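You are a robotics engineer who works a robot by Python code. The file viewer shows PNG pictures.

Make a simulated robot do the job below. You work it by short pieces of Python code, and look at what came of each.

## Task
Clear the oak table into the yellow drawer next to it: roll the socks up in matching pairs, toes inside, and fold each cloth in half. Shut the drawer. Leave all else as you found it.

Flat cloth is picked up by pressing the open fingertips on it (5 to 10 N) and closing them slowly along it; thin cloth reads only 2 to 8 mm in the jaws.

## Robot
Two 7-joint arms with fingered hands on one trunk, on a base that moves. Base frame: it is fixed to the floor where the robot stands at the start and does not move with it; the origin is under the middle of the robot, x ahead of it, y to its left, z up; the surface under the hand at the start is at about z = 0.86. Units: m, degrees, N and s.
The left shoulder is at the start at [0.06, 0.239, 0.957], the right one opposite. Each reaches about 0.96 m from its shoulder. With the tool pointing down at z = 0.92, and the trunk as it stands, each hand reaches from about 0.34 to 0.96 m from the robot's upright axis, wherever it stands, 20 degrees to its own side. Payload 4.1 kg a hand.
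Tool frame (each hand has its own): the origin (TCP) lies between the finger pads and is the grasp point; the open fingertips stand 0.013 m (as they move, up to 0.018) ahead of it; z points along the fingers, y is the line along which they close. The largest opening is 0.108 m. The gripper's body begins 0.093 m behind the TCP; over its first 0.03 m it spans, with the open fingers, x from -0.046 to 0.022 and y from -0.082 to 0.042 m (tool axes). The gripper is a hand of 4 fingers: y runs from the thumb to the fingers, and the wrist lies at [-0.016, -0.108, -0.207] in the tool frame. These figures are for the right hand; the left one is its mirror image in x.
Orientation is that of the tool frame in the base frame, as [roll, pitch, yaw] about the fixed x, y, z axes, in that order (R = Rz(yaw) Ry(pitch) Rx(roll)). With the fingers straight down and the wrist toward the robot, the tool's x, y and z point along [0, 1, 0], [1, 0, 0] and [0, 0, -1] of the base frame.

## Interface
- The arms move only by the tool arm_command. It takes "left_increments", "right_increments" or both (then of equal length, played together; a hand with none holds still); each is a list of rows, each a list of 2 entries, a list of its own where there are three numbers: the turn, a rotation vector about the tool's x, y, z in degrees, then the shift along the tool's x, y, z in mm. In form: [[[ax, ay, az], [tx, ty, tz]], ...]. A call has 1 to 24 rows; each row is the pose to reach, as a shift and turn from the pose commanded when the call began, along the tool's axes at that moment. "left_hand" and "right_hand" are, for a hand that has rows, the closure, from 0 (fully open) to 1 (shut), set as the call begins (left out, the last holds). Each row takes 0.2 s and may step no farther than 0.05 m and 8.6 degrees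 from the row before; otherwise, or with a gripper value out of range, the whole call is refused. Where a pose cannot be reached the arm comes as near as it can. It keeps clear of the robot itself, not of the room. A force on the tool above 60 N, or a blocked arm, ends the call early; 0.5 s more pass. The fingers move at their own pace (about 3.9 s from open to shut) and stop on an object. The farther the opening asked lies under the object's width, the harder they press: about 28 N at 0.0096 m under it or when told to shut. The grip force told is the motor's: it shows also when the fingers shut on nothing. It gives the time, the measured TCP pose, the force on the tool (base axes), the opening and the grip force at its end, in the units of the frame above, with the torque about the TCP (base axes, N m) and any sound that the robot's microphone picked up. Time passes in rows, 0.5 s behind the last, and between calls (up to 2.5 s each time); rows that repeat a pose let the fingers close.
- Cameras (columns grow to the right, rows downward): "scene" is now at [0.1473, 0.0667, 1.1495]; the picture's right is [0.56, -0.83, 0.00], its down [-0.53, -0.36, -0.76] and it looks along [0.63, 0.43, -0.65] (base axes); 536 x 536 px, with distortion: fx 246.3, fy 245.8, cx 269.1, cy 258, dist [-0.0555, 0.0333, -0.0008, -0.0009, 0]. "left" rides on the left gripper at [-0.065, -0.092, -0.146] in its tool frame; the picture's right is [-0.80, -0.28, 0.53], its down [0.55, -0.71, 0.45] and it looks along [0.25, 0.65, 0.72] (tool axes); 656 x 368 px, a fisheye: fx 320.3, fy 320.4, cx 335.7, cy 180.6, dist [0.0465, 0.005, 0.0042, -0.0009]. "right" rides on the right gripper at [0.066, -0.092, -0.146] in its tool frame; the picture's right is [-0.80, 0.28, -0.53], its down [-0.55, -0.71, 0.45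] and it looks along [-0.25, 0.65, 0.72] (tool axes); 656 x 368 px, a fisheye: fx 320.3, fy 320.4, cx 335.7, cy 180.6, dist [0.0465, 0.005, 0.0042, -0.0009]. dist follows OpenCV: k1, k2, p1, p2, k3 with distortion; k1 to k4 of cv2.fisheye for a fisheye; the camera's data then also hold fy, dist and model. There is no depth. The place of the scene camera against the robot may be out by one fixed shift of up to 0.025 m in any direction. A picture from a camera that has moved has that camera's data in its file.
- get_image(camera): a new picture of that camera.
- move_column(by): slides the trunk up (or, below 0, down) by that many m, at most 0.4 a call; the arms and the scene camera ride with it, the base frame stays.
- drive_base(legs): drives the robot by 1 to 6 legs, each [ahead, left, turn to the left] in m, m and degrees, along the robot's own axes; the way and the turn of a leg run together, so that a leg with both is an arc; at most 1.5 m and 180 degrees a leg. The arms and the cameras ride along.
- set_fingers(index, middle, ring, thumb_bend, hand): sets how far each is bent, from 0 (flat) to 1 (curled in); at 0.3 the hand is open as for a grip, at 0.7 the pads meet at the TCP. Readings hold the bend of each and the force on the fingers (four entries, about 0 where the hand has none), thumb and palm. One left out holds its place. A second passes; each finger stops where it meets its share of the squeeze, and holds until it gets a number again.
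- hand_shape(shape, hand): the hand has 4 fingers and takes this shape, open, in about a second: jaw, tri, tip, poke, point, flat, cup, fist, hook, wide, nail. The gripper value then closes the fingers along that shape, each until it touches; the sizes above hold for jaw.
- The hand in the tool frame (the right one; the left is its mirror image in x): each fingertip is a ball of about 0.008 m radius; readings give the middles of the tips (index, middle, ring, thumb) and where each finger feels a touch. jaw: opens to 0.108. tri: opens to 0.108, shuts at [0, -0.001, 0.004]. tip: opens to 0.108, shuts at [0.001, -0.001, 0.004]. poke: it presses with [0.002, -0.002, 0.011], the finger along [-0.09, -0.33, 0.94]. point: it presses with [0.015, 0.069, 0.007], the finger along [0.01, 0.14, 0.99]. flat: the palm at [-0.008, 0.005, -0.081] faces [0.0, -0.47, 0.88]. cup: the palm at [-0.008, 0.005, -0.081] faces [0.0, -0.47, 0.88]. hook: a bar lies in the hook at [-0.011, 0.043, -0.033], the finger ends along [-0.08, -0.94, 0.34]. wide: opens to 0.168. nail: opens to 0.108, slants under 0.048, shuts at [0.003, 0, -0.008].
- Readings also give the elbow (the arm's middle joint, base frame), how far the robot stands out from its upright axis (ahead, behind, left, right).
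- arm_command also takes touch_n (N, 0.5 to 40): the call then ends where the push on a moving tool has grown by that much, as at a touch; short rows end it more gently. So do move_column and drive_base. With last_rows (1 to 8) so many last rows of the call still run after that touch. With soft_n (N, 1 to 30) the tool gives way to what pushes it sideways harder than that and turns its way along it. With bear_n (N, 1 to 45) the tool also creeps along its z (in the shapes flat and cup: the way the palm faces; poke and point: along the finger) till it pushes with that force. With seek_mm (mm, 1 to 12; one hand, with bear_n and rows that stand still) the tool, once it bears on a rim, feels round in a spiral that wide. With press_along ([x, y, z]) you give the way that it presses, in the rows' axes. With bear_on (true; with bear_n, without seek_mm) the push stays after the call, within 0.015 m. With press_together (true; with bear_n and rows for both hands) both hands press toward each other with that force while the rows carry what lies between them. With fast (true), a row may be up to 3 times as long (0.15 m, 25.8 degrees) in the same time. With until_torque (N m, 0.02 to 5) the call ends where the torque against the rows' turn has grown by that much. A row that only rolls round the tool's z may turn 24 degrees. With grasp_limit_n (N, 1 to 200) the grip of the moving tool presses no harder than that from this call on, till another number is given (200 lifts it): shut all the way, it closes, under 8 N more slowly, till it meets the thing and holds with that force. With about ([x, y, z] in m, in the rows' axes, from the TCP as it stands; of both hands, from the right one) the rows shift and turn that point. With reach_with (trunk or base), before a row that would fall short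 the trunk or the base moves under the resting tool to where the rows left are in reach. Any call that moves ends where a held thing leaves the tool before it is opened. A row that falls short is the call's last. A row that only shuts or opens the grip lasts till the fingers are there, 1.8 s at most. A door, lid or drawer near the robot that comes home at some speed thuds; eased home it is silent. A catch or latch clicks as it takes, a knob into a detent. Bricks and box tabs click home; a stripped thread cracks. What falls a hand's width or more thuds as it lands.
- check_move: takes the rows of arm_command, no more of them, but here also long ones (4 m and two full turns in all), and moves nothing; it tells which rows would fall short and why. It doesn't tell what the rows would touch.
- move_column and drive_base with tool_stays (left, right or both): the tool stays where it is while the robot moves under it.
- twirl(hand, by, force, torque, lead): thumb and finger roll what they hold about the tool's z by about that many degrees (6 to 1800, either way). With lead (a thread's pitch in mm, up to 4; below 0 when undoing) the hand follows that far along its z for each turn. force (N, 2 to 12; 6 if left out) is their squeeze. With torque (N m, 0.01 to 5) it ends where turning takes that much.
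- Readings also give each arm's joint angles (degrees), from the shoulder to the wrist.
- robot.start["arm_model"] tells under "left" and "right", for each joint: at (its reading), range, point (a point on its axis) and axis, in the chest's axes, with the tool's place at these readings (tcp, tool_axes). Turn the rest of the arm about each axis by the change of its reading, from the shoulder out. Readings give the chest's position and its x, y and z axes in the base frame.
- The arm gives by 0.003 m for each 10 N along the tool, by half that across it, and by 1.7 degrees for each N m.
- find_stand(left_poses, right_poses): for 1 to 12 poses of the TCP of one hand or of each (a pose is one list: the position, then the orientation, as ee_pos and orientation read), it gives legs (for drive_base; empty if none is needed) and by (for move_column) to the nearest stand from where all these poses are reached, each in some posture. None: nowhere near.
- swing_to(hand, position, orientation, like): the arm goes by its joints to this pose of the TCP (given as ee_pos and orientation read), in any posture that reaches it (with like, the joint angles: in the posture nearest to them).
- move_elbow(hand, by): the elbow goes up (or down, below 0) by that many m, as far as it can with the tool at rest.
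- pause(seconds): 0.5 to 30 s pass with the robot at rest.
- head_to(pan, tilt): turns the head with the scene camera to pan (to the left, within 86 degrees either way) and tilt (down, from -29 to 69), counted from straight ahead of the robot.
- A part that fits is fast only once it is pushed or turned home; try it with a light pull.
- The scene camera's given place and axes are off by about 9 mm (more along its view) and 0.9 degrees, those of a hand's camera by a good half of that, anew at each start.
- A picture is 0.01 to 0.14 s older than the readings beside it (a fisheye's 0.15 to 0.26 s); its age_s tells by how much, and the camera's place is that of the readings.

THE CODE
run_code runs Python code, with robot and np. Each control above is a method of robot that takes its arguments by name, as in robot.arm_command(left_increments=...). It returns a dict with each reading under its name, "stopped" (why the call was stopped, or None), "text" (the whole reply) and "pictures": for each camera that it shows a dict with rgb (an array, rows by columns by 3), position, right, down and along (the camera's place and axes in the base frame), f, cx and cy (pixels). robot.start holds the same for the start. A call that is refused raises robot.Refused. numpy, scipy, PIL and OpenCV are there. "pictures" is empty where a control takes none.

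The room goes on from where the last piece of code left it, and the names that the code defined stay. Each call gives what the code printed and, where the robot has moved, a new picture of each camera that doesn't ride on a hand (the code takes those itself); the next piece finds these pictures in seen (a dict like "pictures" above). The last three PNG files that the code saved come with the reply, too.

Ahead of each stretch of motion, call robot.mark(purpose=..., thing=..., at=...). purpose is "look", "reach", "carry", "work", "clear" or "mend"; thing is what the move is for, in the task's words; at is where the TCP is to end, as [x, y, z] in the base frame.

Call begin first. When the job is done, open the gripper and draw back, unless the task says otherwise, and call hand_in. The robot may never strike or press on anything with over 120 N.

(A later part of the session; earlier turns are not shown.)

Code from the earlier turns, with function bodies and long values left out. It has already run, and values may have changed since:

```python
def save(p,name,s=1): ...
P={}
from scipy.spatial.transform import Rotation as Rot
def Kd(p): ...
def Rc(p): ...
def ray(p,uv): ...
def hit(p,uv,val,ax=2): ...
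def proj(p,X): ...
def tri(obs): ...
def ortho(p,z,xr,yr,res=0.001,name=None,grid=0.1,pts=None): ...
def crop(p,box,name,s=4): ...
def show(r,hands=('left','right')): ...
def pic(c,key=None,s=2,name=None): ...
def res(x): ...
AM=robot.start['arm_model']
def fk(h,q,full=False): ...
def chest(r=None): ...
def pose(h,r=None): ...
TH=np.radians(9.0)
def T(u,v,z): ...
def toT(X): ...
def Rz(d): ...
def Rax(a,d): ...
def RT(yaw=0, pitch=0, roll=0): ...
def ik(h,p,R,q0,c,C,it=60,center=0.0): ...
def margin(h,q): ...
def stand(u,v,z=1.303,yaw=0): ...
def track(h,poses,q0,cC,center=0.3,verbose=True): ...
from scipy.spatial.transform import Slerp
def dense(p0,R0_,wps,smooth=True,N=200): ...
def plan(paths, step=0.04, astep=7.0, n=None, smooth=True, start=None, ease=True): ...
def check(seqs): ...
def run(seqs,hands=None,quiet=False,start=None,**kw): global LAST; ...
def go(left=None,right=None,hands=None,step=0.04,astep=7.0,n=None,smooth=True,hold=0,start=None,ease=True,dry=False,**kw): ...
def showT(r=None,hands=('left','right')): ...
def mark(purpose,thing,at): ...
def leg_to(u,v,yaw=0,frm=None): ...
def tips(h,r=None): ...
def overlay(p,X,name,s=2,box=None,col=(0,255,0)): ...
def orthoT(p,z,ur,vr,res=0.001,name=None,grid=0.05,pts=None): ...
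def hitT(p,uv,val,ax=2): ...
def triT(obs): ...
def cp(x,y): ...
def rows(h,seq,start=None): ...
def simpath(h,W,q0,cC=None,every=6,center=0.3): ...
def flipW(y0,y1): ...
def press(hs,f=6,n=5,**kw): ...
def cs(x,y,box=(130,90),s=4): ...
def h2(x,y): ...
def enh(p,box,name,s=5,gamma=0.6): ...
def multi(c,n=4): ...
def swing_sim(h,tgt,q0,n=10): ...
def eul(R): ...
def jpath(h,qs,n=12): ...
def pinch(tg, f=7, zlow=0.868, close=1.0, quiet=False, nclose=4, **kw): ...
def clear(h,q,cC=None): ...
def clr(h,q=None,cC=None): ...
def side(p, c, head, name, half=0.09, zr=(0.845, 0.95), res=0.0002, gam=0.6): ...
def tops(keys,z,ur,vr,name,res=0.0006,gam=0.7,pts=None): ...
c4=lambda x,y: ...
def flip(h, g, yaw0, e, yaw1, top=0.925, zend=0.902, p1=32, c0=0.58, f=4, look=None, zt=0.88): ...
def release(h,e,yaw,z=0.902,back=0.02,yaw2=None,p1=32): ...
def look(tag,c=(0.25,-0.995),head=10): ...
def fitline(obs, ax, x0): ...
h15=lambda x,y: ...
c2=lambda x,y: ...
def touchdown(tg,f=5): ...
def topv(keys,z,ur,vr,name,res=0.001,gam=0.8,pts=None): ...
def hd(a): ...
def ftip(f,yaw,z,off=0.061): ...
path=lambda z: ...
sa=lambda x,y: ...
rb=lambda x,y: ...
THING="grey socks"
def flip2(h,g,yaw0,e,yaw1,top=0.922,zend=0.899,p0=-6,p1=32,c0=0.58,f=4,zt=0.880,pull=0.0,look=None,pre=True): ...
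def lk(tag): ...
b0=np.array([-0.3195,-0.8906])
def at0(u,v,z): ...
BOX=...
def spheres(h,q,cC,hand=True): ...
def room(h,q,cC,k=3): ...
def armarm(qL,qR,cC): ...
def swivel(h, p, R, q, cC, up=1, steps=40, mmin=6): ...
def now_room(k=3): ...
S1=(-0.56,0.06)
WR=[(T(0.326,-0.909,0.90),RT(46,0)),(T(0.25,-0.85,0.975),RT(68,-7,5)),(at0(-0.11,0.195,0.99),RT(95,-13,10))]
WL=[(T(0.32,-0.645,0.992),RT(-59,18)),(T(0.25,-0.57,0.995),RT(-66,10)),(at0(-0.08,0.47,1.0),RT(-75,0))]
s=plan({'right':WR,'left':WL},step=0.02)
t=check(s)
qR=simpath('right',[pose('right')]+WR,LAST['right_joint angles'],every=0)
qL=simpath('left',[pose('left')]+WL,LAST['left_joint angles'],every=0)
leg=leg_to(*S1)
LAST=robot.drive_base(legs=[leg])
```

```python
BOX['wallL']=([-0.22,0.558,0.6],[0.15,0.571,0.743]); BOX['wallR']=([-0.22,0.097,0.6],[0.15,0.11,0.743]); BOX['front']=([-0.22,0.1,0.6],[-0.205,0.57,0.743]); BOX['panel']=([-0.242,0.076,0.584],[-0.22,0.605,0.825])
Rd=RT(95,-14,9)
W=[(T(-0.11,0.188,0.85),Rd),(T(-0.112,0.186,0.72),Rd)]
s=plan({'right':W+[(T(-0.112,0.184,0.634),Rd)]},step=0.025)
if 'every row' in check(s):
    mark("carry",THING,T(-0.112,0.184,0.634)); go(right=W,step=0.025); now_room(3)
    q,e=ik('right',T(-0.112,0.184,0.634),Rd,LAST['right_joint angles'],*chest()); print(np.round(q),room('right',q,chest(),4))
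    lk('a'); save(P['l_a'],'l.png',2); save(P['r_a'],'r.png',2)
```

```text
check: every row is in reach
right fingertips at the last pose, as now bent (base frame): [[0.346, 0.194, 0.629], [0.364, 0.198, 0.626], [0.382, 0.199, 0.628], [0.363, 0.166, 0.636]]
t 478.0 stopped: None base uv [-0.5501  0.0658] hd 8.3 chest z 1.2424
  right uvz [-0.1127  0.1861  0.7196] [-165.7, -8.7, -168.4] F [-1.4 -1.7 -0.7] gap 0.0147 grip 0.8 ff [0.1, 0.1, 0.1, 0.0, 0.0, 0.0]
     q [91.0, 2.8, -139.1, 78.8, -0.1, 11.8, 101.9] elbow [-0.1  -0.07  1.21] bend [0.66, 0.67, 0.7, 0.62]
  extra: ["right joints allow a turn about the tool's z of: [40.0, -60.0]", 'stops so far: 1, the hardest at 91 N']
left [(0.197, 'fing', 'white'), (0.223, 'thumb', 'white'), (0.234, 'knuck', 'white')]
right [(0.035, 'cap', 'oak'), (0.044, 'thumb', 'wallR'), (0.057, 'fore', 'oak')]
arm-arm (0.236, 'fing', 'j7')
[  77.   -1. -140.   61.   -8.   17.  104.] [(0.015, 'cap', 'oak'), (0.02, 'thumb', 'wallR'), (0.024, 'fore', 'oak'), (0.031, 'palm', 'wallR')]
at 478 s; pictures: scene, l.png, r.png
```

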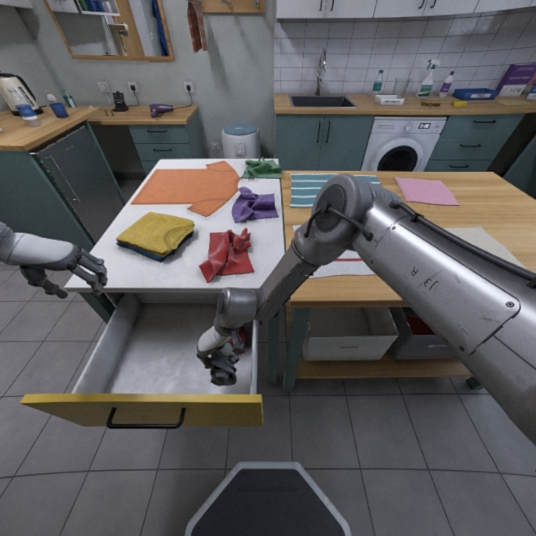

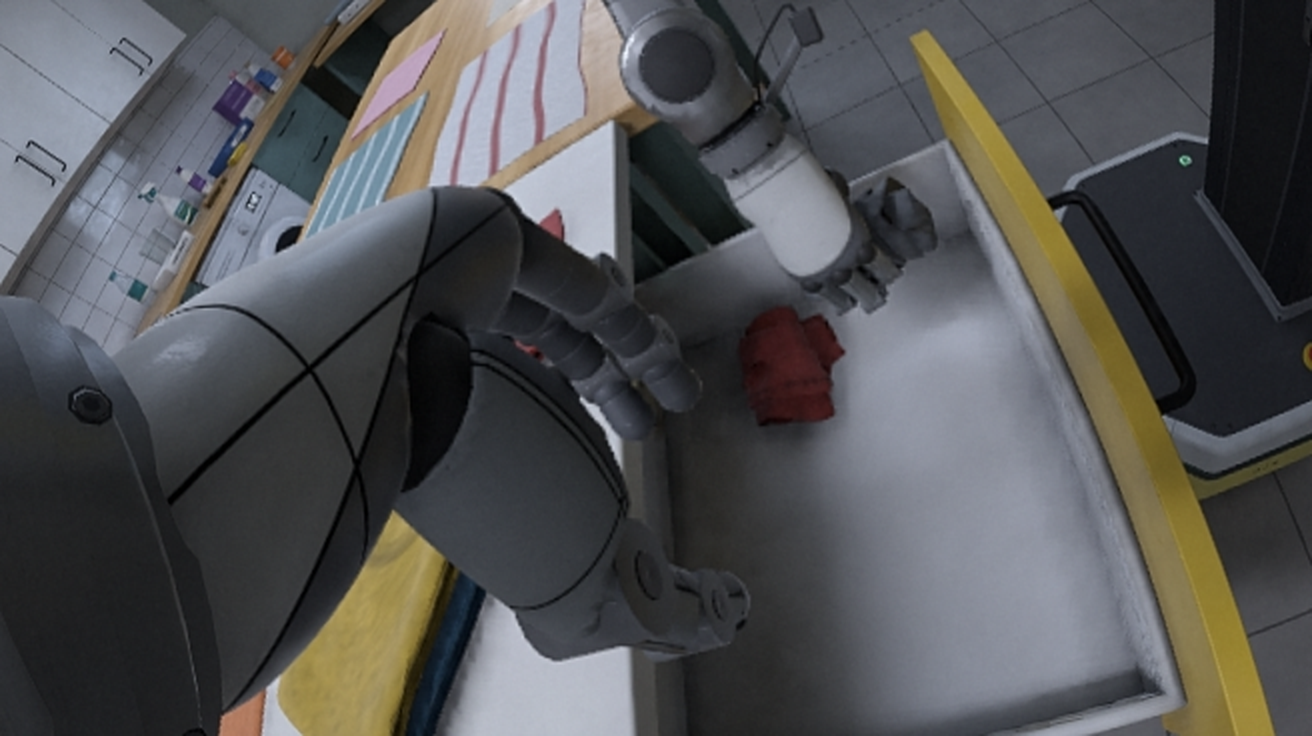

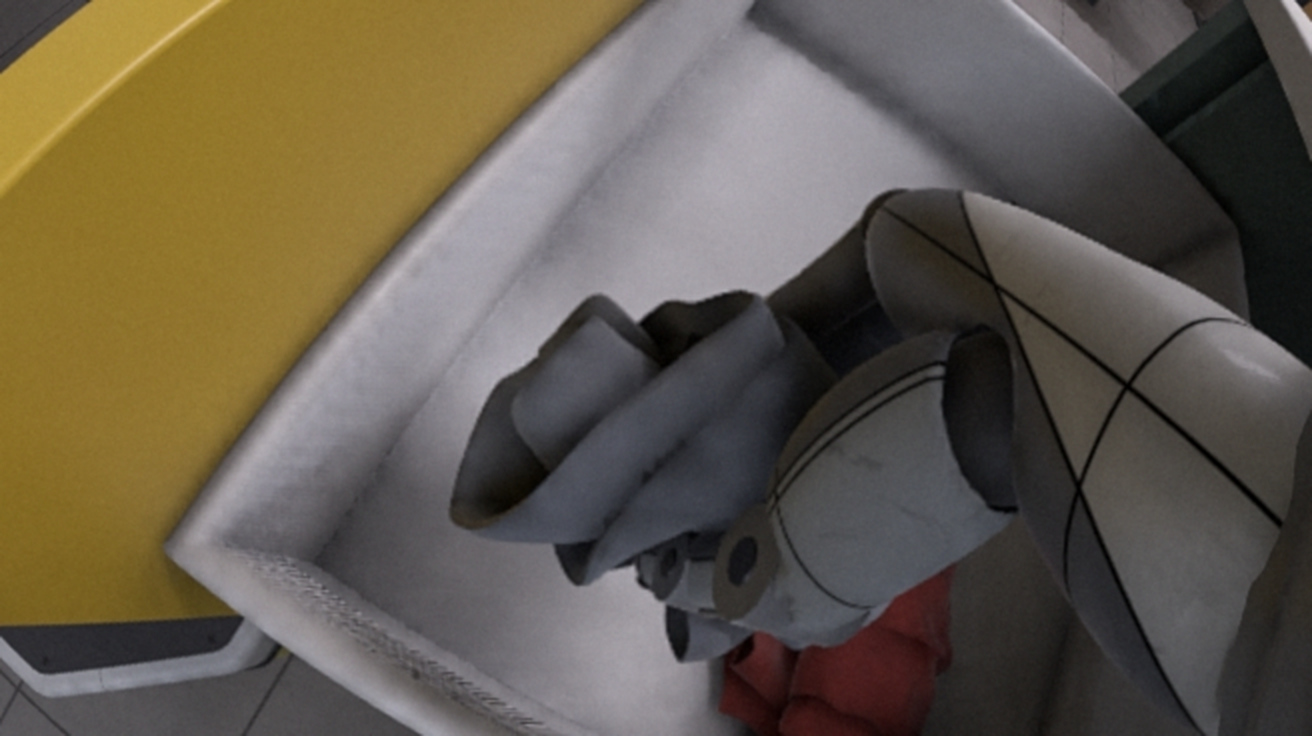

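```python
for u,yaw,pit,rol in [(-0.116,95,-14,4),(-0.116,90,-15,5),(-0.118,95,-15,5),(-0.116,95,-14,2)]:
    q,e=ik('right',T(u,0.186,0.634),RT(yaw,pit,rol),LAST['right_joint angles'],*chest()); print(u,yaw,pit,rol,np.round(q),room('right',q,chest(),5))
```

```text
-0.116 95 -14 4 [  78.   -1. -140.   65.  -14.   10.  107.] [(0.021, 'thumb', 'wallR'), (0.026, 'cap', 'oak'), (0.027, 'cam', 'panel'), (0.033, 'palm', 'wallR'), (0.036, 'cam', 'wallR')]
-0.116 90 -15 5 [  79.   -2. -141.   64.  -16.   10.  116.] [(0.022, 'thumb', 'wallR'), (0.025, 'cam', 'panel'), (0.025, 'cap', 'oak'), (0.034, 'palm', 'wallR'), (0.037, 'fore', 'oak')]
-0.118 95 -15 5 [  78.   -2. -140.   63.  -16.   12.  110.] [(0.023, 'thumb', 'wallR'), (0.026, 'cap', 'oak'), (0.027, 'cam', 'panel'), (0.036, 'palm', 'wallR'), (0.038, 'fore', 'oak')]
-0.116 95 -14 2 [  79.   -1. -140.   66.  -17.    8.  109.] [(0.021, 'thumb', 'wallR'), (0.022, 'cam', 'panel'), (0.028, 'cap', 'oak'), (0.034, 'cam', 'wallR'), (0.034, 'palm', 'wallR')]
at 478 s; pictures: none, as the robot has not moved
```

```python
Rd=RT(95,-14,4)
go(right=[(T(-0.116,0.186,0.675),Rd),(T(-0.116,0.186,0.633),Rd)],step=0.01,touch_n=8); now_room(3)
lk('a'); enh(P['l_a'],(340,70,520,230),'a.png',6,0.7); enh(P['r_a'],(170,130,460,368),'c.png',4,0.6)
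```

```text
t 481.9 stopped: None base uv [-0.5501  0.0658] hd 8.3 chest z 1.2424
  right uvz [-0.116   0.1859  0.6331] [-166.2, -4.1, -167.0] F [-2.  -0.9  0.1] gap 0.0147 grip 0.2 ff [0.1, 0.0, 0.0, 0.0, 0.1, 0.0]
     q [79.5, -1.6, -142.0, 68.0, -1.4, 7.5, 96.4] elbow [-0.12 -0.07  1.13] bend [0.66, 0.67, 0.7, 0.62]
  extra: ["right joints allow a turn about the tool's z of: [60.0, -50.0]", 'stops so far: 1, the hardest at 91 N']
left [(0.197, 'fing', 'white'), (0.222, 'thumb', 'white'), (0.234, 'knuck', 'white')]
right [(0.02, 'thumb', 'wallR'), (0.026, 'cam', 'panel'), (0.032, 'palm', 'wallR')]
arm-arm (0.277, 'fing', 'j7')
at 482 s; pictures: scene, a.png, c.png
```

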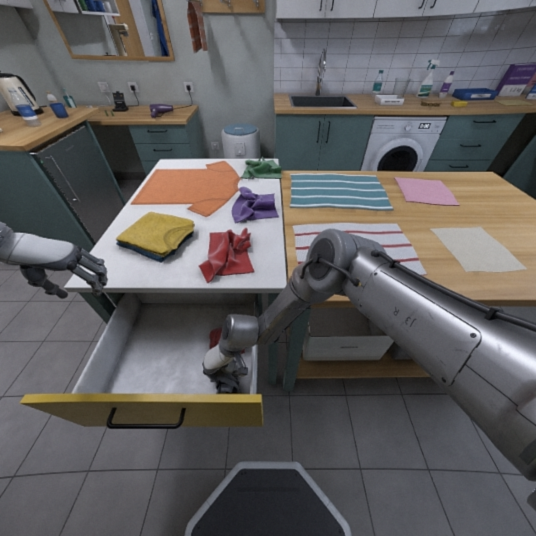

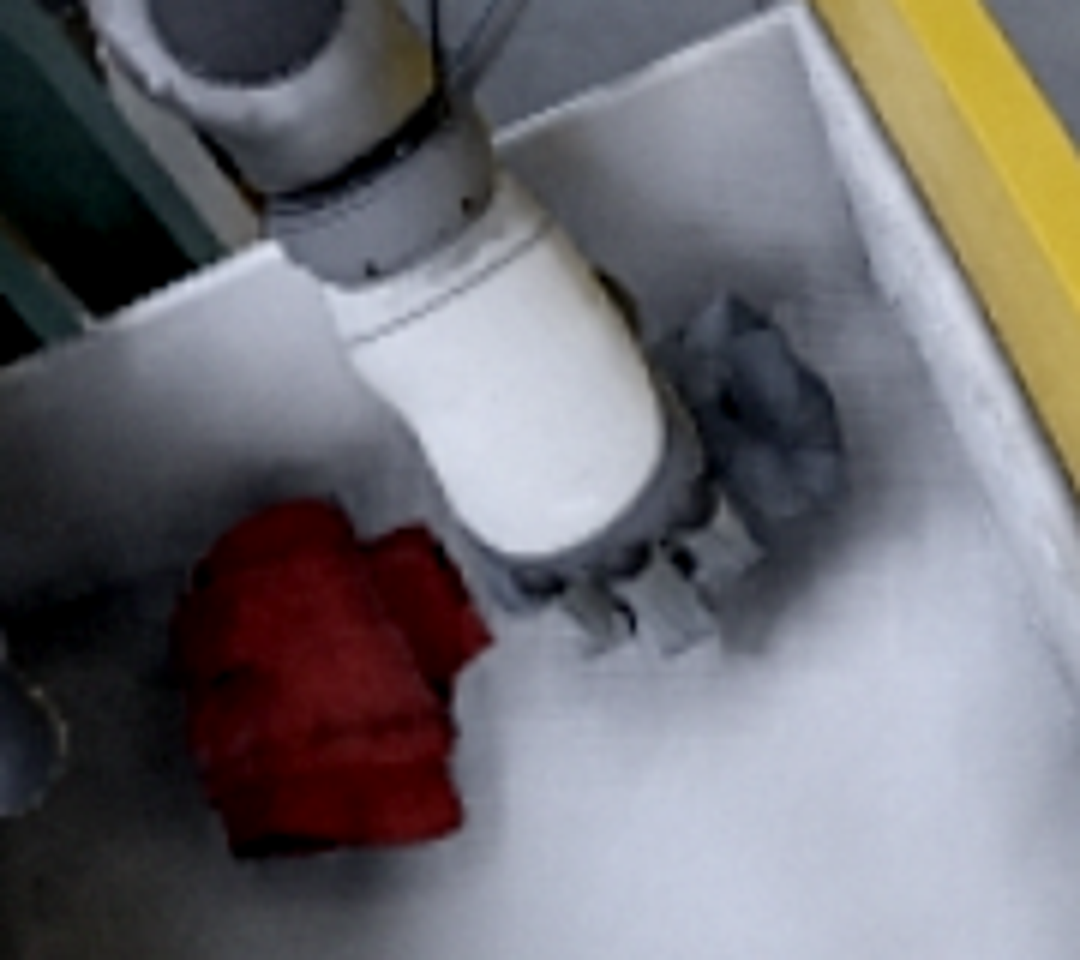

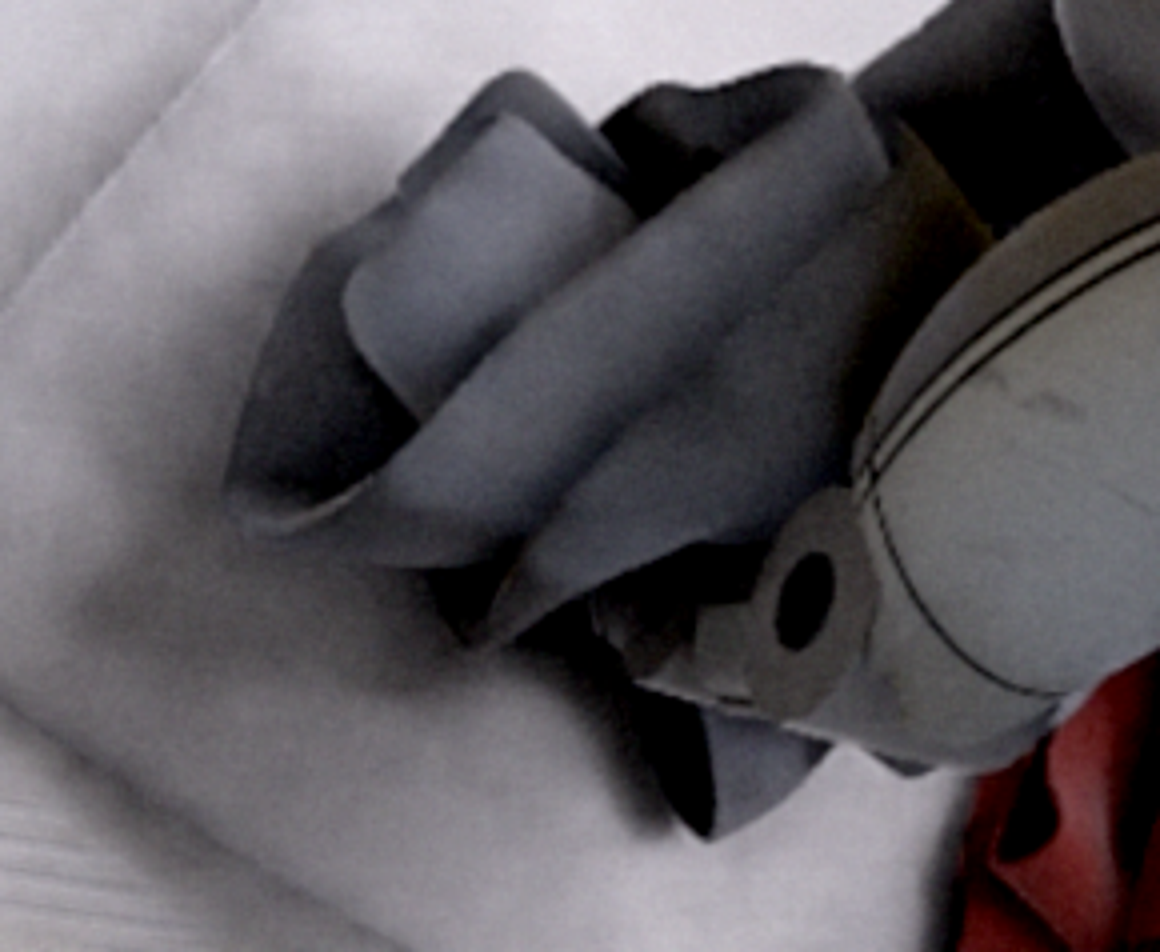

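```python
mark("clear",THING,T(-0.116,0.19,0.95))
go(right=[(T(-0.116,0.191,0.648),Rd)],n=10,hands={'right':0.18},ease=False)
lk('a'); enh(P['r_a'],(170,130,460,368),'c.png',4,0.6)
go(right=[(T(-0.116,0.191,0.70),Rd),(T(-0.116,0.191,0.76),Rd)],step=0.015); now_room(2)
lk('b'); enh(P['l_b'],(340,70,520,230),'a.png',6,0.7); enh(P['r_b'],(150,130,460,368),'b.png',4,0.6)
```

```text
t 484.7 stopped: None base uv [-0.5501  0.0658] hd 8.3 chest z 1.2427
  right uvz [-0.1154  0.1913  0.6482] [-166.1, -3.8, -166.7] F [-1.3 -0.9 -0.5] gap 0.0881 grip 0.1 ff [0.1, 0.0, 0.0, 0.0, 0.0, 0.0]
     q [81.6, -1.4, -141.2, 69.3, -5.2, 7.7, 100.8] elbow [-0.11 -0.06  1.15] bend [0.37, 0.37, 0.37, 0.37]
  extra: ["right joints allow a turn about the tool's z of: [70.0, -50.0]", 'stops so far: 1, the hardest at 91 N']
t 486.7 stopped: None base uv [-0.5501  0.0658] hd 8.3 chest z 1.2426
  right uvz [-0.1161  0.1917  0.7598] [-165.7, -3.7, -167.2] F [-1.2  0.2 -0.3] gap 0.0881 grip 0.0 ff [0.0, 0.0, 0.0, 0.0, 0.0, 0.0]
     q [97.9, 3.7, -138.1, 87.2, -3.4, 5.0, 106.0] elbow [-0.1  -0.06  1.26] bend [0.37, 0.37, 0.37, 0.37]
  extra: ["right joints allow a turn about the tool's z of: [30.0, -80.0]", 'stops so far: 1, the hardest at 91 N']
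left [(0.197, 'fing', 'white'), (0.222, 'thumb', 'white')]
right [(0.076, 'cap', 'oak'), (0.078, 'thumb', 'wallR')]
arm-arm (0.216, 'fing', 'palm')
at 487 s; pictures: scene, c.png, a.png, b.png
```

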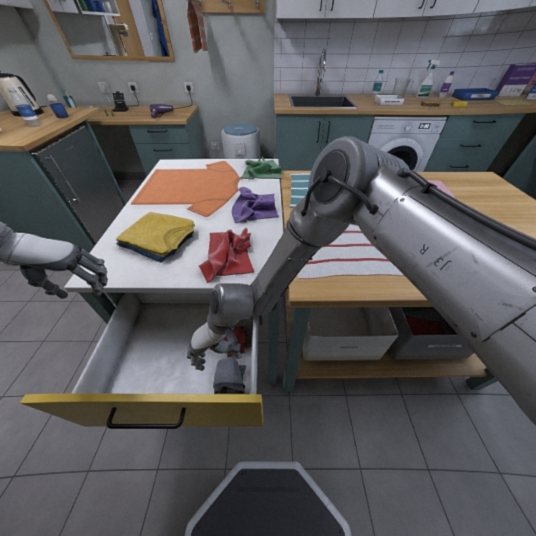

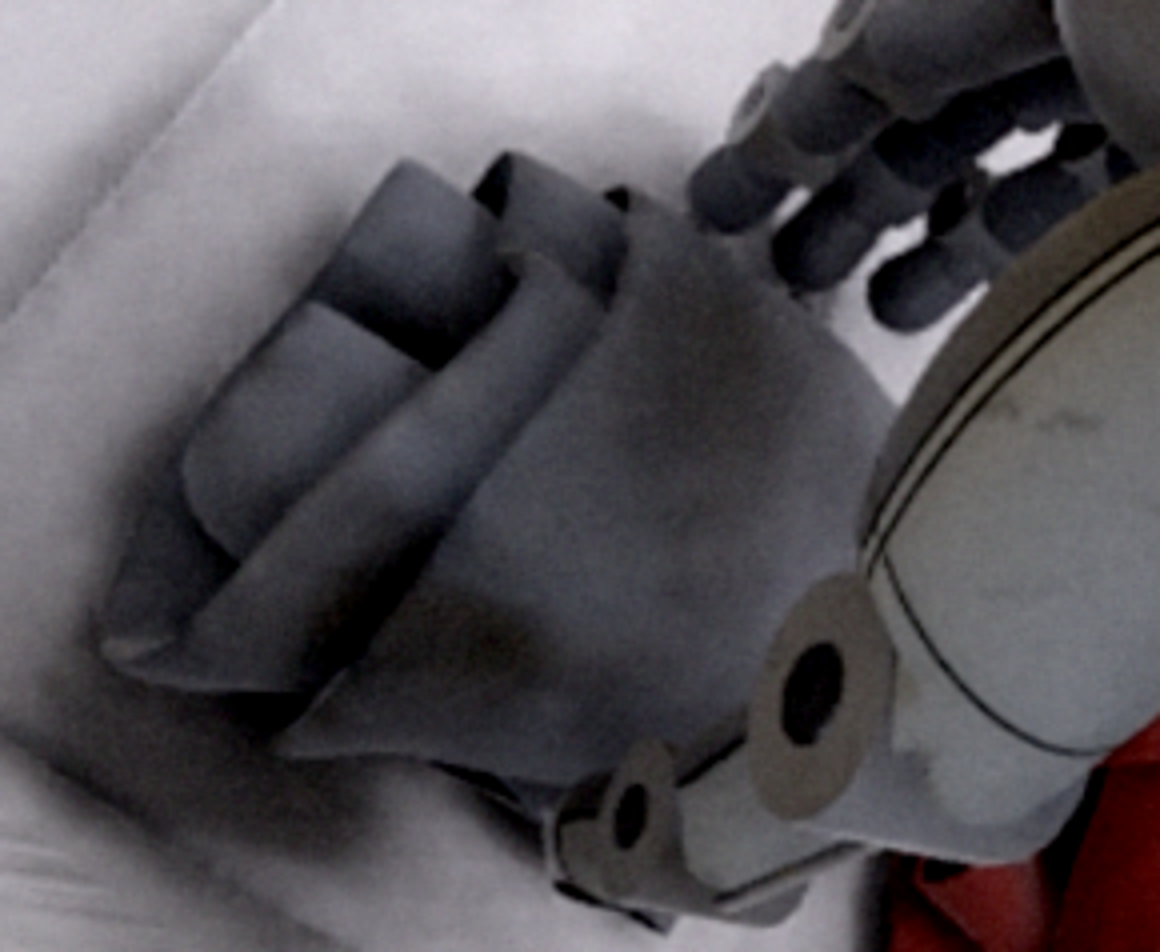

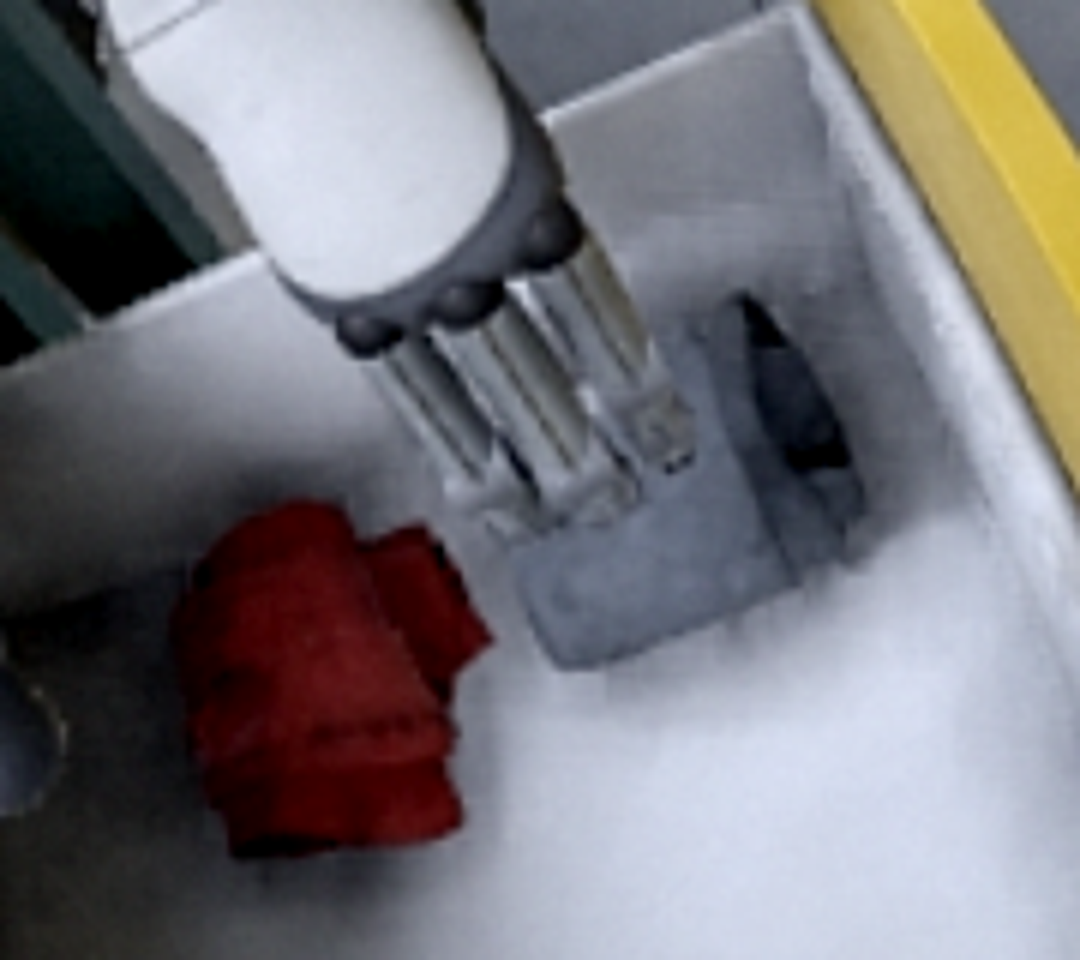

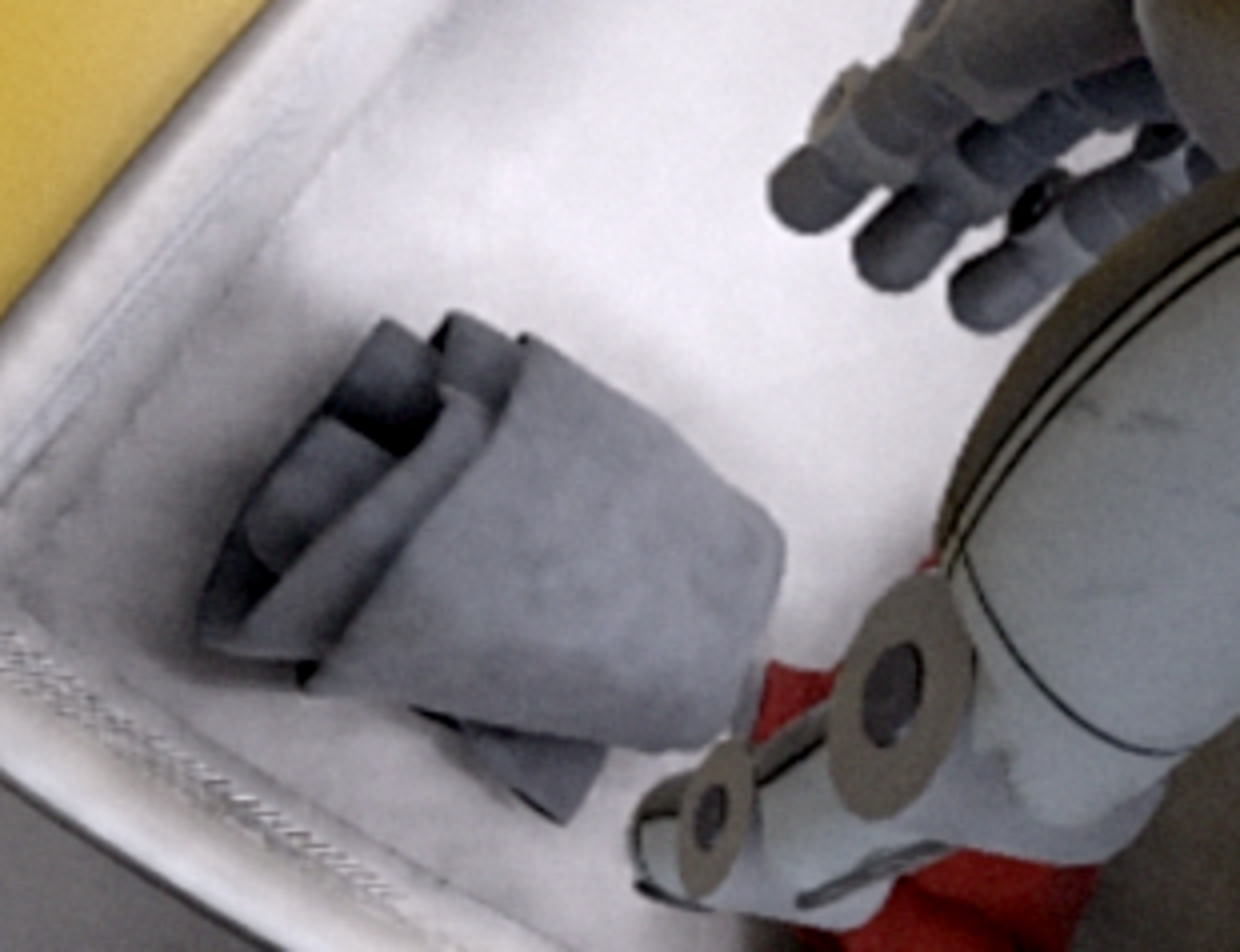

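```python
topv(['s'],0.861,(0.0,0.82),(-0.85,0.08),'a.png',res=0.0008)
print(np.round(hitT(P['s'],np.array([[596,556],[853,548],[796,448],[586,451],[580,415],[788,420],[751,350]])/2-0.25,0.861),3))
```

```text
[[ 0.086 -0.029  0.861]
 [ 0.095 -0.431  0.861]
 [ 0.349 -0.439  0.861]
 [ 0.342 -0.035  0.861]
 [ 0.462 -0.032  0.861]
 [ 0.443 -0.459  0.861]
 [ 0.749 -0.482  0.861]]
at 487 s; pictures: a.png
```

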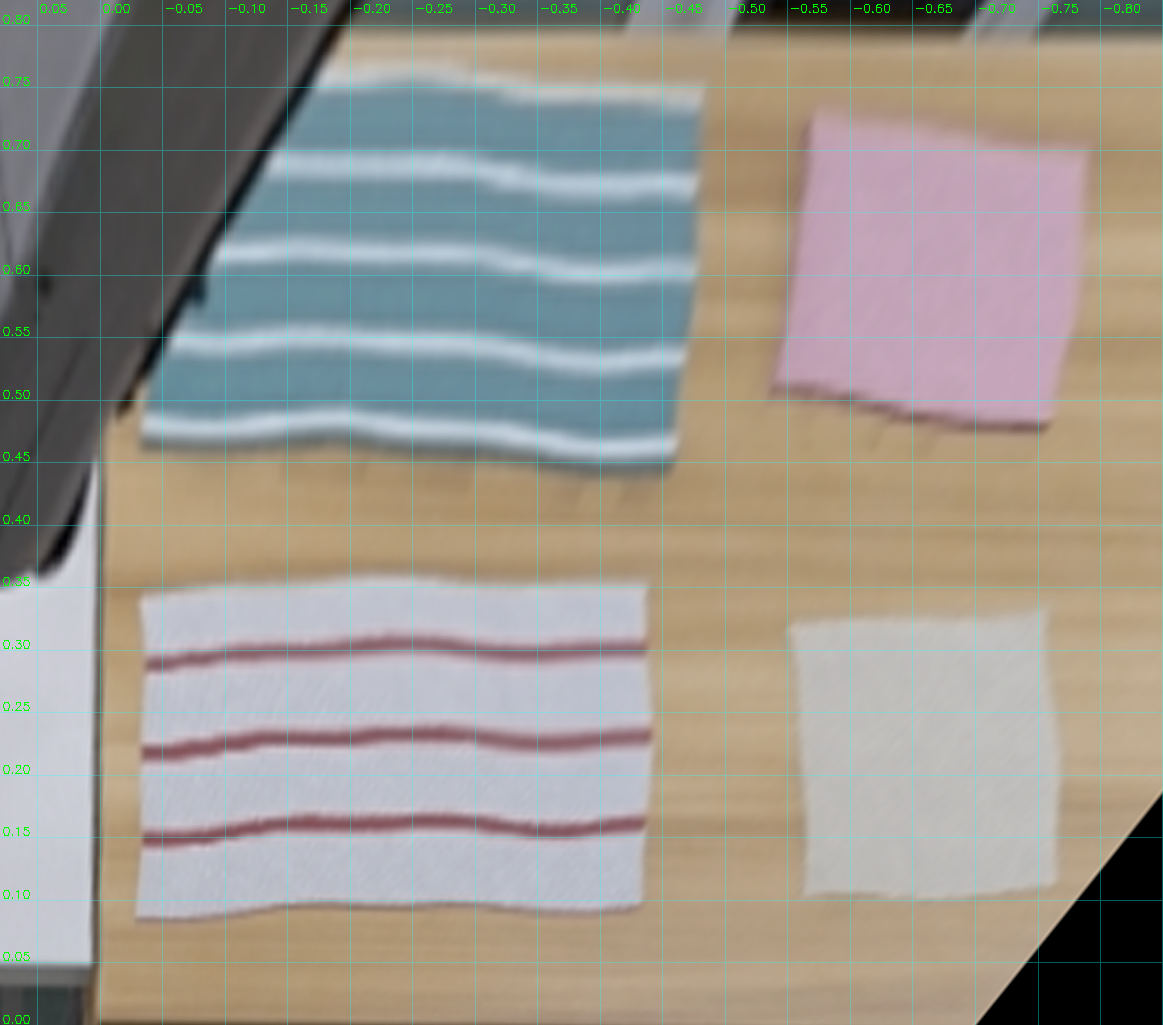

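```python
qLs=[[77,60,90,110,-100,30,60],[60,40,-90,100,60,-60,-100],[41,58,-34,104,96,-54,-32],[90,20,-120,90,60,-50,60],[60,10,-60,90,30,-60,90]]
print(AM['left']['range'],AM['left']['at'])
def best_ik(h,p,R,cC,seeds):
    res=[]
    for q0 in seeds:
        q,e=ik(h,p,R,q0,*cC,it=90,center=0.3); res.append((e>0.003,-margin(h,q),e,q))
    res.sort(key=lambda x:(x[0],x[1])); return res[0][3],res[0][2]
def pathq(h,W,q0,cC):
    q,e=ik(h,*W[0],q0,*cC,it=100,center=0.3); qs=[q]; es=[e]
    for a,b in zip(W[:-1],W[1:]):
        for t in (0.5,1.0):
            p=a[0]+(b[0]-a[0])*t; R=Slerp([0,1],Rot.from_matrix([a[1],b[1]]))(t).as_matrix()
            q,e=ik(h,p,R,q,*cC,it=25,center=0.3); qs.append(q); es.append(e)
    return qs,max(es),min(margin(h,q) for q in qs)
qL0=LAST['left_joint angles']; qR0=LAST['right_joint angles']
for th,v in [(15,-0.3),(25,-0.38),(35,-0.42),(35,-0.5),(45,-0.5),(45,-0.58),(55,-0.6)]:
    cC=stand(-0.35,v,1.24,th)
    WLs=[(T(0.2,-0.2,1.0),RT(th-30,0)),(T(0.15,-0.35,0.95),RT(th+10,0)),(T(0.13,-0.415,0.875),RT(60,0)),(T(0.13,-0.23,1.02),RT(70,0)),(T(0.125,-0.05,0.88),RT(80,0))]
    WRs=[(T(0.315,-0.415,0.875),RT(90,0)),(T(0.315,-0.23,1.02),RT(90,0)),(T(0.31,-0.05,0.88),RT(90,0))]
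    qL,eL,mL=pathq('left',WLs,qL0,cC); qR,eR,mR=pathq('right',WRs,qR0,cC)
    print(th,v,'L e%.3f m%.0f'%(eL,mL),[np.round(qL[i]).astype(int).tolist() for i in (4,8)],'R e%.3f m%.0f'%(eR,mR),[np.round(qR[i]).astype(int).tolist() for i in (0,4)],[armarm(qL[4+i],qR[i],cC)[0] for i in (0,2,4)])
```

```text
[[-66.0, 170.0], [-23.0, 147.0], [-147.0, 147.0], [2.0, 144.0], [-164.0, 164.0], [-115.0, 115.0], [-172.0, 172.0]] [-26.81, 74.83, 38.55, 133.88, -107.51, 74.15, -152.12]
15 -0.3 L e0.000 m1 [[89, -13, -95, 85, 71, -105, 163], [69, 36, -89, 121, 58, -114, 166]] R e0.000 m45 [[57, 66, -80, 78, -51, 46, 105], [80, 23, -99, 50, -44, 37, 124]] [0.058, 0.038, 0.019]
25 -0.38 L e0.000 m9 [[90, -12, -97, 91, 67, -103, 158], [77, 35, -97, 115, 56, -102, 155]] R e0.000 m39 [[57, 73, -85, 86, -49, 36, 111], [81, 26, -103, 49, -40, 33, 127]] [0.058, 0.038, 0.019]
35 -0.42 L e0.000 m7 [[91, -16, -98, 90, 64, -100, 152], [81, 27, -98, 106, 55, -97, 146]] R e0.000 m35 [[52, 83, -86, 93, -45, 29, 111], [81, 36, -108, 57, -36, 27, 130]] [0.058, 0.038, 0.019]
35 -0.5 L e0.000 m16 [[89, -5, -99, 99, 60, -99, 151], [78, 34, -97, 103, 51, -92, 138]] R e0.000 m29 [[65, 75, -97, 90, -47, 25, 119], [78, 21, -100, 31, -39, 39, 128]] [0.058, 0.038, 0.019]
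45 -0.5 L e0.000 m9 [[91, -14, -99, 92, 58, -96, 144], [82, 21, -98, 93, 52, -89, 132]] R e0.000 m31 [[53, 89, -91, 97, -42, 21, 114], [80, 40, -110, 53, -34, 27, 132]] [0.058, 0.038, 0.019]
45 -0.58 L e0.000 m19 [[89, -4, -100, 98, 54, -94, 142], [78, 26, -94, 86, 48, -84, 122]] R e0.000 m17 [[67, 79, -103, 92, -43, 18, 123], [76, 21, -102, 19, -33, 42, 126]] [0.058, 0.038, 0.019]
55 -0.6 L e0.000 m11 [[89, -12, -99, 91, 52, -91, 133], [79, 12, -92, 71, 48, -80, 111]] R e0.000 m28 [[57, 91, -98, 98, -38, 14, 118], [76, 39, -106, 38, -33, 33, 132]] [0.058, 0.038, 0.019]
at 487 s; pictures: none, as the robot has not moved
```

```python
for cz in (1.30,1.38):
  for th,v in [(20,-0.3),(30,-0.33),(30,-0.42),(40,-0.4),(40,-0.5),(50,-0.5)]:
    cC=stand(-0.37,v,cz,th)
    WLs=[(T(0.2,-0.15,1.0),RT(th-30,0)),(T(0.15,-0.2,0.95),RT(th+10,0)),(T(0.128,-0.232,0.875),RT(85,0)),(T(0.128,-0.232,1.08),RT(85,-10))]
    WRs=[(T(0.315,-0.235,0.875),RT(92,0)),(T(0.315,-0.235,1.08),RT(92,-10))]
    qL,eL,mL=pathq('left',WLs,qL0,cC); qR,eR,mR=pathq('right',WRs,qR0,cC)
    print(cz,th,v,'L e%.3f m%.0f'%(eL,mL),[np.round(qL[i]).astype(int).tolist() for i in (4,6)],'R e%.3f m%.0f'%(eR,mR),[np.round(qR[i]).astype(int).tolist() for i in (0,2)],[armarm(qL[4+i],qR[i],cC)[0] for i in (0,2)])
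for S in [(-0.53,0.41,1.38),(-0.58,0.41,1.32)]:
    cC=stand(*S)
    for h,v,q0 in (('left',0.505,[77,60,-90,110,40,-50,90]),('right',0.305,[77,60,-90,110,40,-50,90])):
        q=q0
        for u,z,pit in [(-0.06,1.08,-15),(-0.185,0.80,-20),(-0.09,0.74,-18),(0.025,0.637,-15),(0.025,0.637,-5)]:
            p,R=T(u,v,z),RT(0,pit); q,e=ik(h,p,R,q,*cC,it=100,center=0.3); qh=swivel(h,p,R,q,cC)
            print(S,h,u,z,pit,'e%.3f m%.0f'%(e,margin(h,q)),np.round(q).astype(int).tolist(),room(h,q,cC,2),'hi',room(h,qh,cC,1))
```

```text
1.3 20 -0.3 L e0.012 m1 [[70, 1, -91, 89, 60, -114, 170], [145, -2, -126, 102, 138, -50, 151]] R e0.000 m43 [[61, 48, -85, 65, -53, 39, 111], [91, 56, -102, 76, -50, 50, 129]] [0.014, 0.011]
1.3 30 -0.33 L e0.000 m5 [[74, -6, -95, 83, 60, -109, 163], [145, -5, -121, 97, 134, -53, 147]] R e0.000 m39 [[59, 60, -89, 74, -48, 32, 113], [92, 68, -106, 84, -50, 46, 133]] [0.015, 0.011]
1.3 30 -0.42 L e0.000 m8 [[73, 6, -95, 92, 57, -107, 160], [140, 4, -127, 105, 123, -49, 148]] R e0.000 m37 [[65, 49, -94, 66, -47, 31, 117], [95, 56, -110, 75, -45, 45, 135]] [0.015, 0.011]
1.3 40 -0.4 L e0.000 m13 [[78, -8, -98, 81, 59, -102, 155], [141, -4, -118, 95, 124, -55, 144]] R e0.000 m34 [[59, 66, -94, 78, -43, 24, 115], [94, 74, -111, 86, -50, 42, 138]] [0.015, 0.011]
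1.3 40 -0.5 L e0.000 m16 [[77, 3, -98, 86, 55, -99, 150], [117, 15, -106, 101, 96, -75, 149]] R e0.000 m33 [[66, 54, -99, 67, -41, 25, 120], [96, 60, -114, 75, -44, 42, 139]] [0.015, 0.011]
1.3 50 -0.5 L e0.000 m14 [[80, -9, -100, 75, 55, -95, 143], [117, 4, -101, 91, 95, -77, 142]] R e0.000 m30 [[61, 68, -99, 77, -37, 19, 117], [95, 76, -116, 83, -49, 40, 142]] [0.015, 0.011]
1.38 20 -0.3 L e0.008 m1 [[58, -4, -91, 76, 45, -111, 161], [80, 11, -79, 104, 75, -114, 171]] R e0.000 m44 [[53, 41, -80, 54, -54, 40, 103], [82, 53, -99, 73, -54, 46, 128]] [0.015, 0.009]
1.38 30 -0.33 L e0.000 m6 [[63, -11, -96, 70, 47, -105, 156], [89, 5, -86, 99, 77, -105, 166]] R e0.000 m41 [[50, 52, -84, 63, -48, 32, 104], [83, 65, -105, 81, -53, 40, 131]] [0.015, 0.011]
1.38 30 -0.42 L e0.000 m10 [[62, 1, -96, 80, 45, -104, 154], [87, 16, -87, 105, 74, -103, 161]] R e0.000 m38 [[55, 41, -85, 54, -50, 33, 110], [87, 52, -109, 72, -48, 40, 133]] [0.015, 0.011]
1.38 40 -0.4 L e0.000 m10 [[64, -13, -99, 67, 45, -100, 148], [93, 3, -89, 95, 76, -99, 156]] R e0.000 m37 [[49, 59, -88, 68, -41, 24, 106], [84, 71, -110, 84, -51, 36, 135]] [0.015, 0.011]
1.38 40 -0.5 L e0.000 m17 [[64, -1, -97, 73, 41, -97, 143], [91, 14, -91, 99, 73, -95, 149]] R e0.000 m34 [[56, 46, -90, 55, -44, 27, 112], [88, 57, -113, 72, -45, 36, 137]] [0.015, 0.011]
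1.38 50 -0.5 L e0.000 m9 [[66, -14, -100, 61, 42, -91, 136], [97, 2, -93, 89, 75, -90, 143]] R e0.000 m32 [[50, 61, -92, 67, -33, 18, 107], [86, 72, -115, 81, -49, 33, 139]] [0.015, 0.011]
(-0.53, 0.41, 1.38) left -0.06 1.08 -15 e0.000 m5 [62, 50, -76, 139, 48, -93, 100] [(0.249, 'fing', 'white'), (0.283, 'fing', 'cabL')] hi [(0.249, 'fing', 'white')]
(-0.53, 0.41, 1.38) left -0.185 0.8 -20 e0.000 m27 [20, 36, -80, 117, 8, -82, 86] [(0.025, 'thumb', 'panel'), (0.075, 'fing', 'wallL')] hi [(0.025, 'thumb', 'panel')]
(-0.53, 0.41, 1.38) left -0.09 0.74 -18 e0.000 m44 [18, 27, -68, 95, 9, -71, 72] [(0.02, 'fing', 'wallL'), (0.059, 'knuck', 'wallL')] hi [(0.02, 'fing', 'wallL')]
(-0.53, 0.41, 1.38) left 0.025 0.637 -15 e0.000 m34 [28, 11, -67, 50, 13, -43, 66] [(-0.0, 'knuck', 'wallL'), (0.004, 'palm', 'wallL')] hi [(-0.0, 'knuck', 'wallL')]
(-0.53, 0.41, 1.38) left 0.025 0.637 -5 e0.000 m34 [22, 11, -63, 51, -9, -39, 76] [(-0.0, 'knuck', 'wallL'), (0.005, 'fing', 'wallL')] hi [(-0.0, 'knuck', 'wallL')]
(-0.53, 0.41, 1.38) right -0.06 1.08 -15 e0.000 m5 [60, 50, -74, 139, 48, -94, 98] [(0.249, 'fing', 'white'), (0.29, 'knuck', 'white')] hi [(0.249, 'fing', 'white')]
(-0.53, 0.41, 1.38) right -0.185 0.8 -20 e0.000 m27 [19, 37, -79, 117, 8, -82, 86] [(0.025, 'thumb', 'panel'), (0.075, 'palm', 'panel')] hi [(0.025, 'thumb', 'panel')]
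(-0.53, 0.41, 1.38) right -0.09 0.74 -18 e0.000 m44 [18, 28, -67, 96, 9, -71, 72] [(0.06, 'knuck', 'white'), (0.07, 'palm', 'white')] hi [(0.06, 'knuck', 'white')]
(-0.53, 0.41, 1.38) right 0.025 0.637 -15 e0.000 m35 [28, 12, -66, 51, 13, -44, 65] [(0.016, 'palm', 'white'), (0.027, 'wrist', 'white')] hi [(0.016, 'palm', 'white')]
(-0.53, 0.41, 1.38) right 0.025 0.637 -5 e0.000 m35 [22, 12, -62, 52, -9, -39, 75] [(0.024, 'fore', 'panel'), (0.035, 'cap', 'panel')] hi [(0.038, 'palm', 'white')]
(-0.58, 0.41, 1.32) left -0.06 1.08 -15 e0.000 m11 [81, 55, -84, 133, 61, -81, 99] [(0.249, 'fing', 'white'), (0.283, 'fing', 'cabL')] hi [(0.249, 'fing', 'white')]
(-0.58, 0.41, 1.32) left -0.185 0.8 -20 e0.000 m21 [38, 41, -88, 123, 21, -82, 97] [(0.025, 'thumb', 'panel'), (0.075, 'fing', 'wallL')] hi [(0.025, 'thumb', 'panel')]
(-0.58, 0.41, 1.32) left -0.09 0.74 -18 e0.000 m42 [32, 32, -74, 100, 20, -73, 79] [(0.02, 'fing', 'wallL'), (0.059, 'knuck', 'wallL')] hi [(0.02, 'fing', 'wallL')]
(-0.58, 0.41, 1.32) left 0.025 0.637 -15 e0.000 m38 [34, 15, -67, 57, 20, -50, 63] [(-0.0, 'knuck', 'wallL'), (0.004, 'palm', 'wallL')] hi [(-0.0, 'knuck', 'wallL')]
(-0.58, 0.41, 1.32) left 0.025 0.637 -5 e0.000 m38 [27, 15, -62, 59, 1, -46, 70] [(-0.0, 'knuck', 'wallL'), (0.005, 'fing', 'wallL')] hi [(-0.0, 'knuck', 'wallL')]
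(-0.58, 0.41, 1.32) right -0.06 1.08 -15 e0.000 m10 [80, 56, -83, 134, 61, -81, 98] [(0.249, 'fing', 'white'), (0.29, 'knuck', 'white')] hi [(0.249, 'fing', 'white')]
(-0.58, 0.41, 1.32) right -0.185 0.8 -20 e0.000 m21 [38, 42, -88, 123, 21, -82, 96] [(0.025, 'thumb', 'panel'), (0.075, 'palm', 'panel')] hi [(0.025, 'thumb', 'panel')]
(-0.58, 0.41, 1.32) right -0.09 0.74 -18 e0.000 m42 [31, 33, -74, 101, 20, -73, 79] [(0.06, 'knuck', 'white'), (0.07, 'palm', 'white')] hi [(0.06, 'knuck', 'white')]
(-0.58, 0.41, 1.32) right 0.025 0.637 -15 e0.000 m39 [34, 16, -66, 58, 20, -50, 62] [(0.016, 'palm', 'white'), (0.027, 'wrist', 'white')] hi [(0.016, 'palm', 'white')]
(-0.58, 0.41, 1.32) right 0.025 0.637 -5 e0.000 m38 [27, 15, -61, 60, 1, -46, 69] [(0.012, 'fore', 'panel'), (0.038, 'cap', 'panel')] hi [(0.038, 'palm', 'white')]
at 487 s; pictures: none, as the robot has not moved
```

```python
def basepose(r=None):
    b=(r or LAST)['robot x, y, heading']; return np.array([b[0],b[1],0.0]),b[2]
def via(pR,S,cz_shift=0.0):
    # pose wanted at stand S=(u,v,yaw) -> same robot-relative pose at the present stand
    b,h0=basepose(); b1=T(S[0],S[1],0); h1=np.degrees(TH)+S[2]; M=Rz(h0-h1)
    return b+M@(pR[0]-b1),M@pR[1]
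# column corners, from the picture taken at the drawer
for z in (0.2,0.3):
    print(z,np.round(hitT(P['r'],np.array([[210,390],[108,525],[245,305],[150,685],[360,385]])/2,z)[:,:2]-[-0.55,0.066],3).tolist())
print(triT([(P['r'],(230/2,343/2)),(P['l'],(1311/2,356/2))]),triT([(P['r'],(72/2,562/2)),(P['l'],(1185/2,160/2))]))
SA=(-0.37,0.02,-40); cC=stand(SA[0],SA[1],1.38,SA[2])
for h,W in (('right',[(T(0.05,-0.15,1.0),RT(-20,0)),(T(0.1,-0.2,0.95),RT(-60,0)),(T(0.128,-0.232,0.875),RT(-87,0)),(T(0.128,-0.232,1.08),RT(-87,-10))]),('left',[(T(0.308,-0.235,0.875),RT(-93,0)),(T(0.308,-0.235,1.08),RT(-93,-10))])):
    qs,e,m=pathq(h,W,LAST[h+'_joint angles'],cC); print(h,e,m,[np.round(q).astype(int).tolist() for q in qs[::2]],room(h,qs[-3],cC,3))
```

```text
0.2 [[-0.088, 0.126], [-0.099, -0.132], [-0.134, 0.268], [0.088, -0.279], [0.108, 0.267]]
0.3 [[-0.036, 0.121], [-0.045, -0.111], [-0.077, 0.247], [0.122, -0.243], [0.14, 0.247]]
(array([-0.615 ,  0.2587,  0.2815]), [0.0012, 0.0012]) (array([-0.6341, -0.1272,  0.2645]), [0.0029, 0.0029])
right 5.180179782448535e-15 16.046676253136 [[74, 15, -102, 119, 26, -86, 111], [76, 6, -103, 99, 42, -94, 139], [64, -4, -97, 71, 43, -98, 145], [91, 11, -91, 97, 75, -96, 152]] [(0.052, 'thumb', 'oak'), (0.054, 'fing', 'oak'), (0.091, 'knuck', 'oak')]
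left 3.056553330206323e-16 48.41792084328455 [[43, 46, -60, 79, 77, -39, -22], [59, 56, -58, 96, 81, -62, -5]] [(0.052, 'thumb', 'oak'), (0.054, 'fing', 'oak'), (0.091, 'knuck', 'oak')]
at 487 s; pictures: none, as the robot has not moved
```

```python
SA=(-0.39,0.01,-40)
mark("reach","red-striped cloth",T(0.128,-0.232,0.9))
LAST=robot.move_column(by=0.138); showT()
PR=via((T(0.128,-0.225,1.01),RT(-75,0)),SA); PL=via((T(0.315,-0.225,1.01),RT(-93,0)),SA)
print(toT(PR[0]),toT(PL[0]))
pr=pose('right'); pl=pose('left')
WR=[(T(-0.10,0.17,0.99),RT(60,-8)),(T(-0.05,0.16,1.01),RT(10,-3)),PR]
WL=[(T(0.0,0.44,1.11),RT(-68,0)),(T(0.08,0.38,1.06),RT(-60,0)),PL]
s=plan({'right':WR,'left':WL},step=0.03); print(len(s['right'])); t=check(s)
qR,e,m=pathq('right',[pr]+WR,LAST['right_joint angles'],chest()); print(e,m,np.round(qR[-1])); qL,e,m=pathq('left',[pl]+WL,LAST['left_joint angles'],chest()); print(e,m,np.round(qL[-1]))
print([armarm(a,b,chest()) for a,b in zip(qL,qR)])
```

```text
t 488.9 stopped: None base uv [-0.5501  0.0658] hd 8.3 chest z 1.3804
  left uvz [-0.0662  0.4664  1.1372] [179.9, -0.2, 23.5] F [-0.4  1.1  1.8] gap 0.0537 grip 0.0 ff [0.0, 0.0, 0.0, 0.0, 0.0, 0.0]
     q [76.7, 100.7, -89.6, 118.6, 131.5, -46.1, -62.0] elbow [-0.38  0.66  1.49] bend [0.5, 0.5, 0.5, 0.5]
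  right uvz [-0.1158  0.1917  0.8975] [-165.6, -3.8, -167.3] F [-1.7 -0.9 -0.1] gap 0.0881 grip 0.1 ff [0.0, 0.0, 0.0, 0.1, 0.1, 0.0]
     q [97.2, 4.1, -137.1, 85.3, -12.9, 6.8, 114.6] elbow [-0.1  -0.06  1.4 ] bend [0.37, 0.37, 0.37, 0.37]
  extra: ['stops so far: 1, the hardest at 91 N']
[-0.0004  0.212   1.01  ] [0.1443 0.3304 1.01  ]
19
check: every row is in reach
left fingertips at the last pose, as now bent (base frame): [[0.606, 0.339, 1.007], [0.619, 0.352, 1.006], [0.632, 0.363, 1.011], [0.565, 0.396, 1.008]]
right fingertips at the last pose, as now bent (base frame): [[0.513, 0.214, 1.007], [0.505, 0.198, 1.007], [0.497, 0.182, 1.011], [0.414, 0.248, 1.008]]
9.992618809294701e-14 19.462177841729456 [ 87.   2. -99.  90.  60. -96. 146.]
4.936998360006121e-16 26.048253648120323 [ 42.  53. -43.  91.  77. -56. -18.]
[(0.215, 'fing', 'palm'), (0.191, 'fing', 'palm'), (0.179, 'fing', 'knuck'), (0.162, 'fing', 'knuck'), (0.16, 'fing', 'fing'), (0.112, 'cam', 'cam'), (0.035, 'cam', 'cam')]
at 489 s; pictures: scene
```

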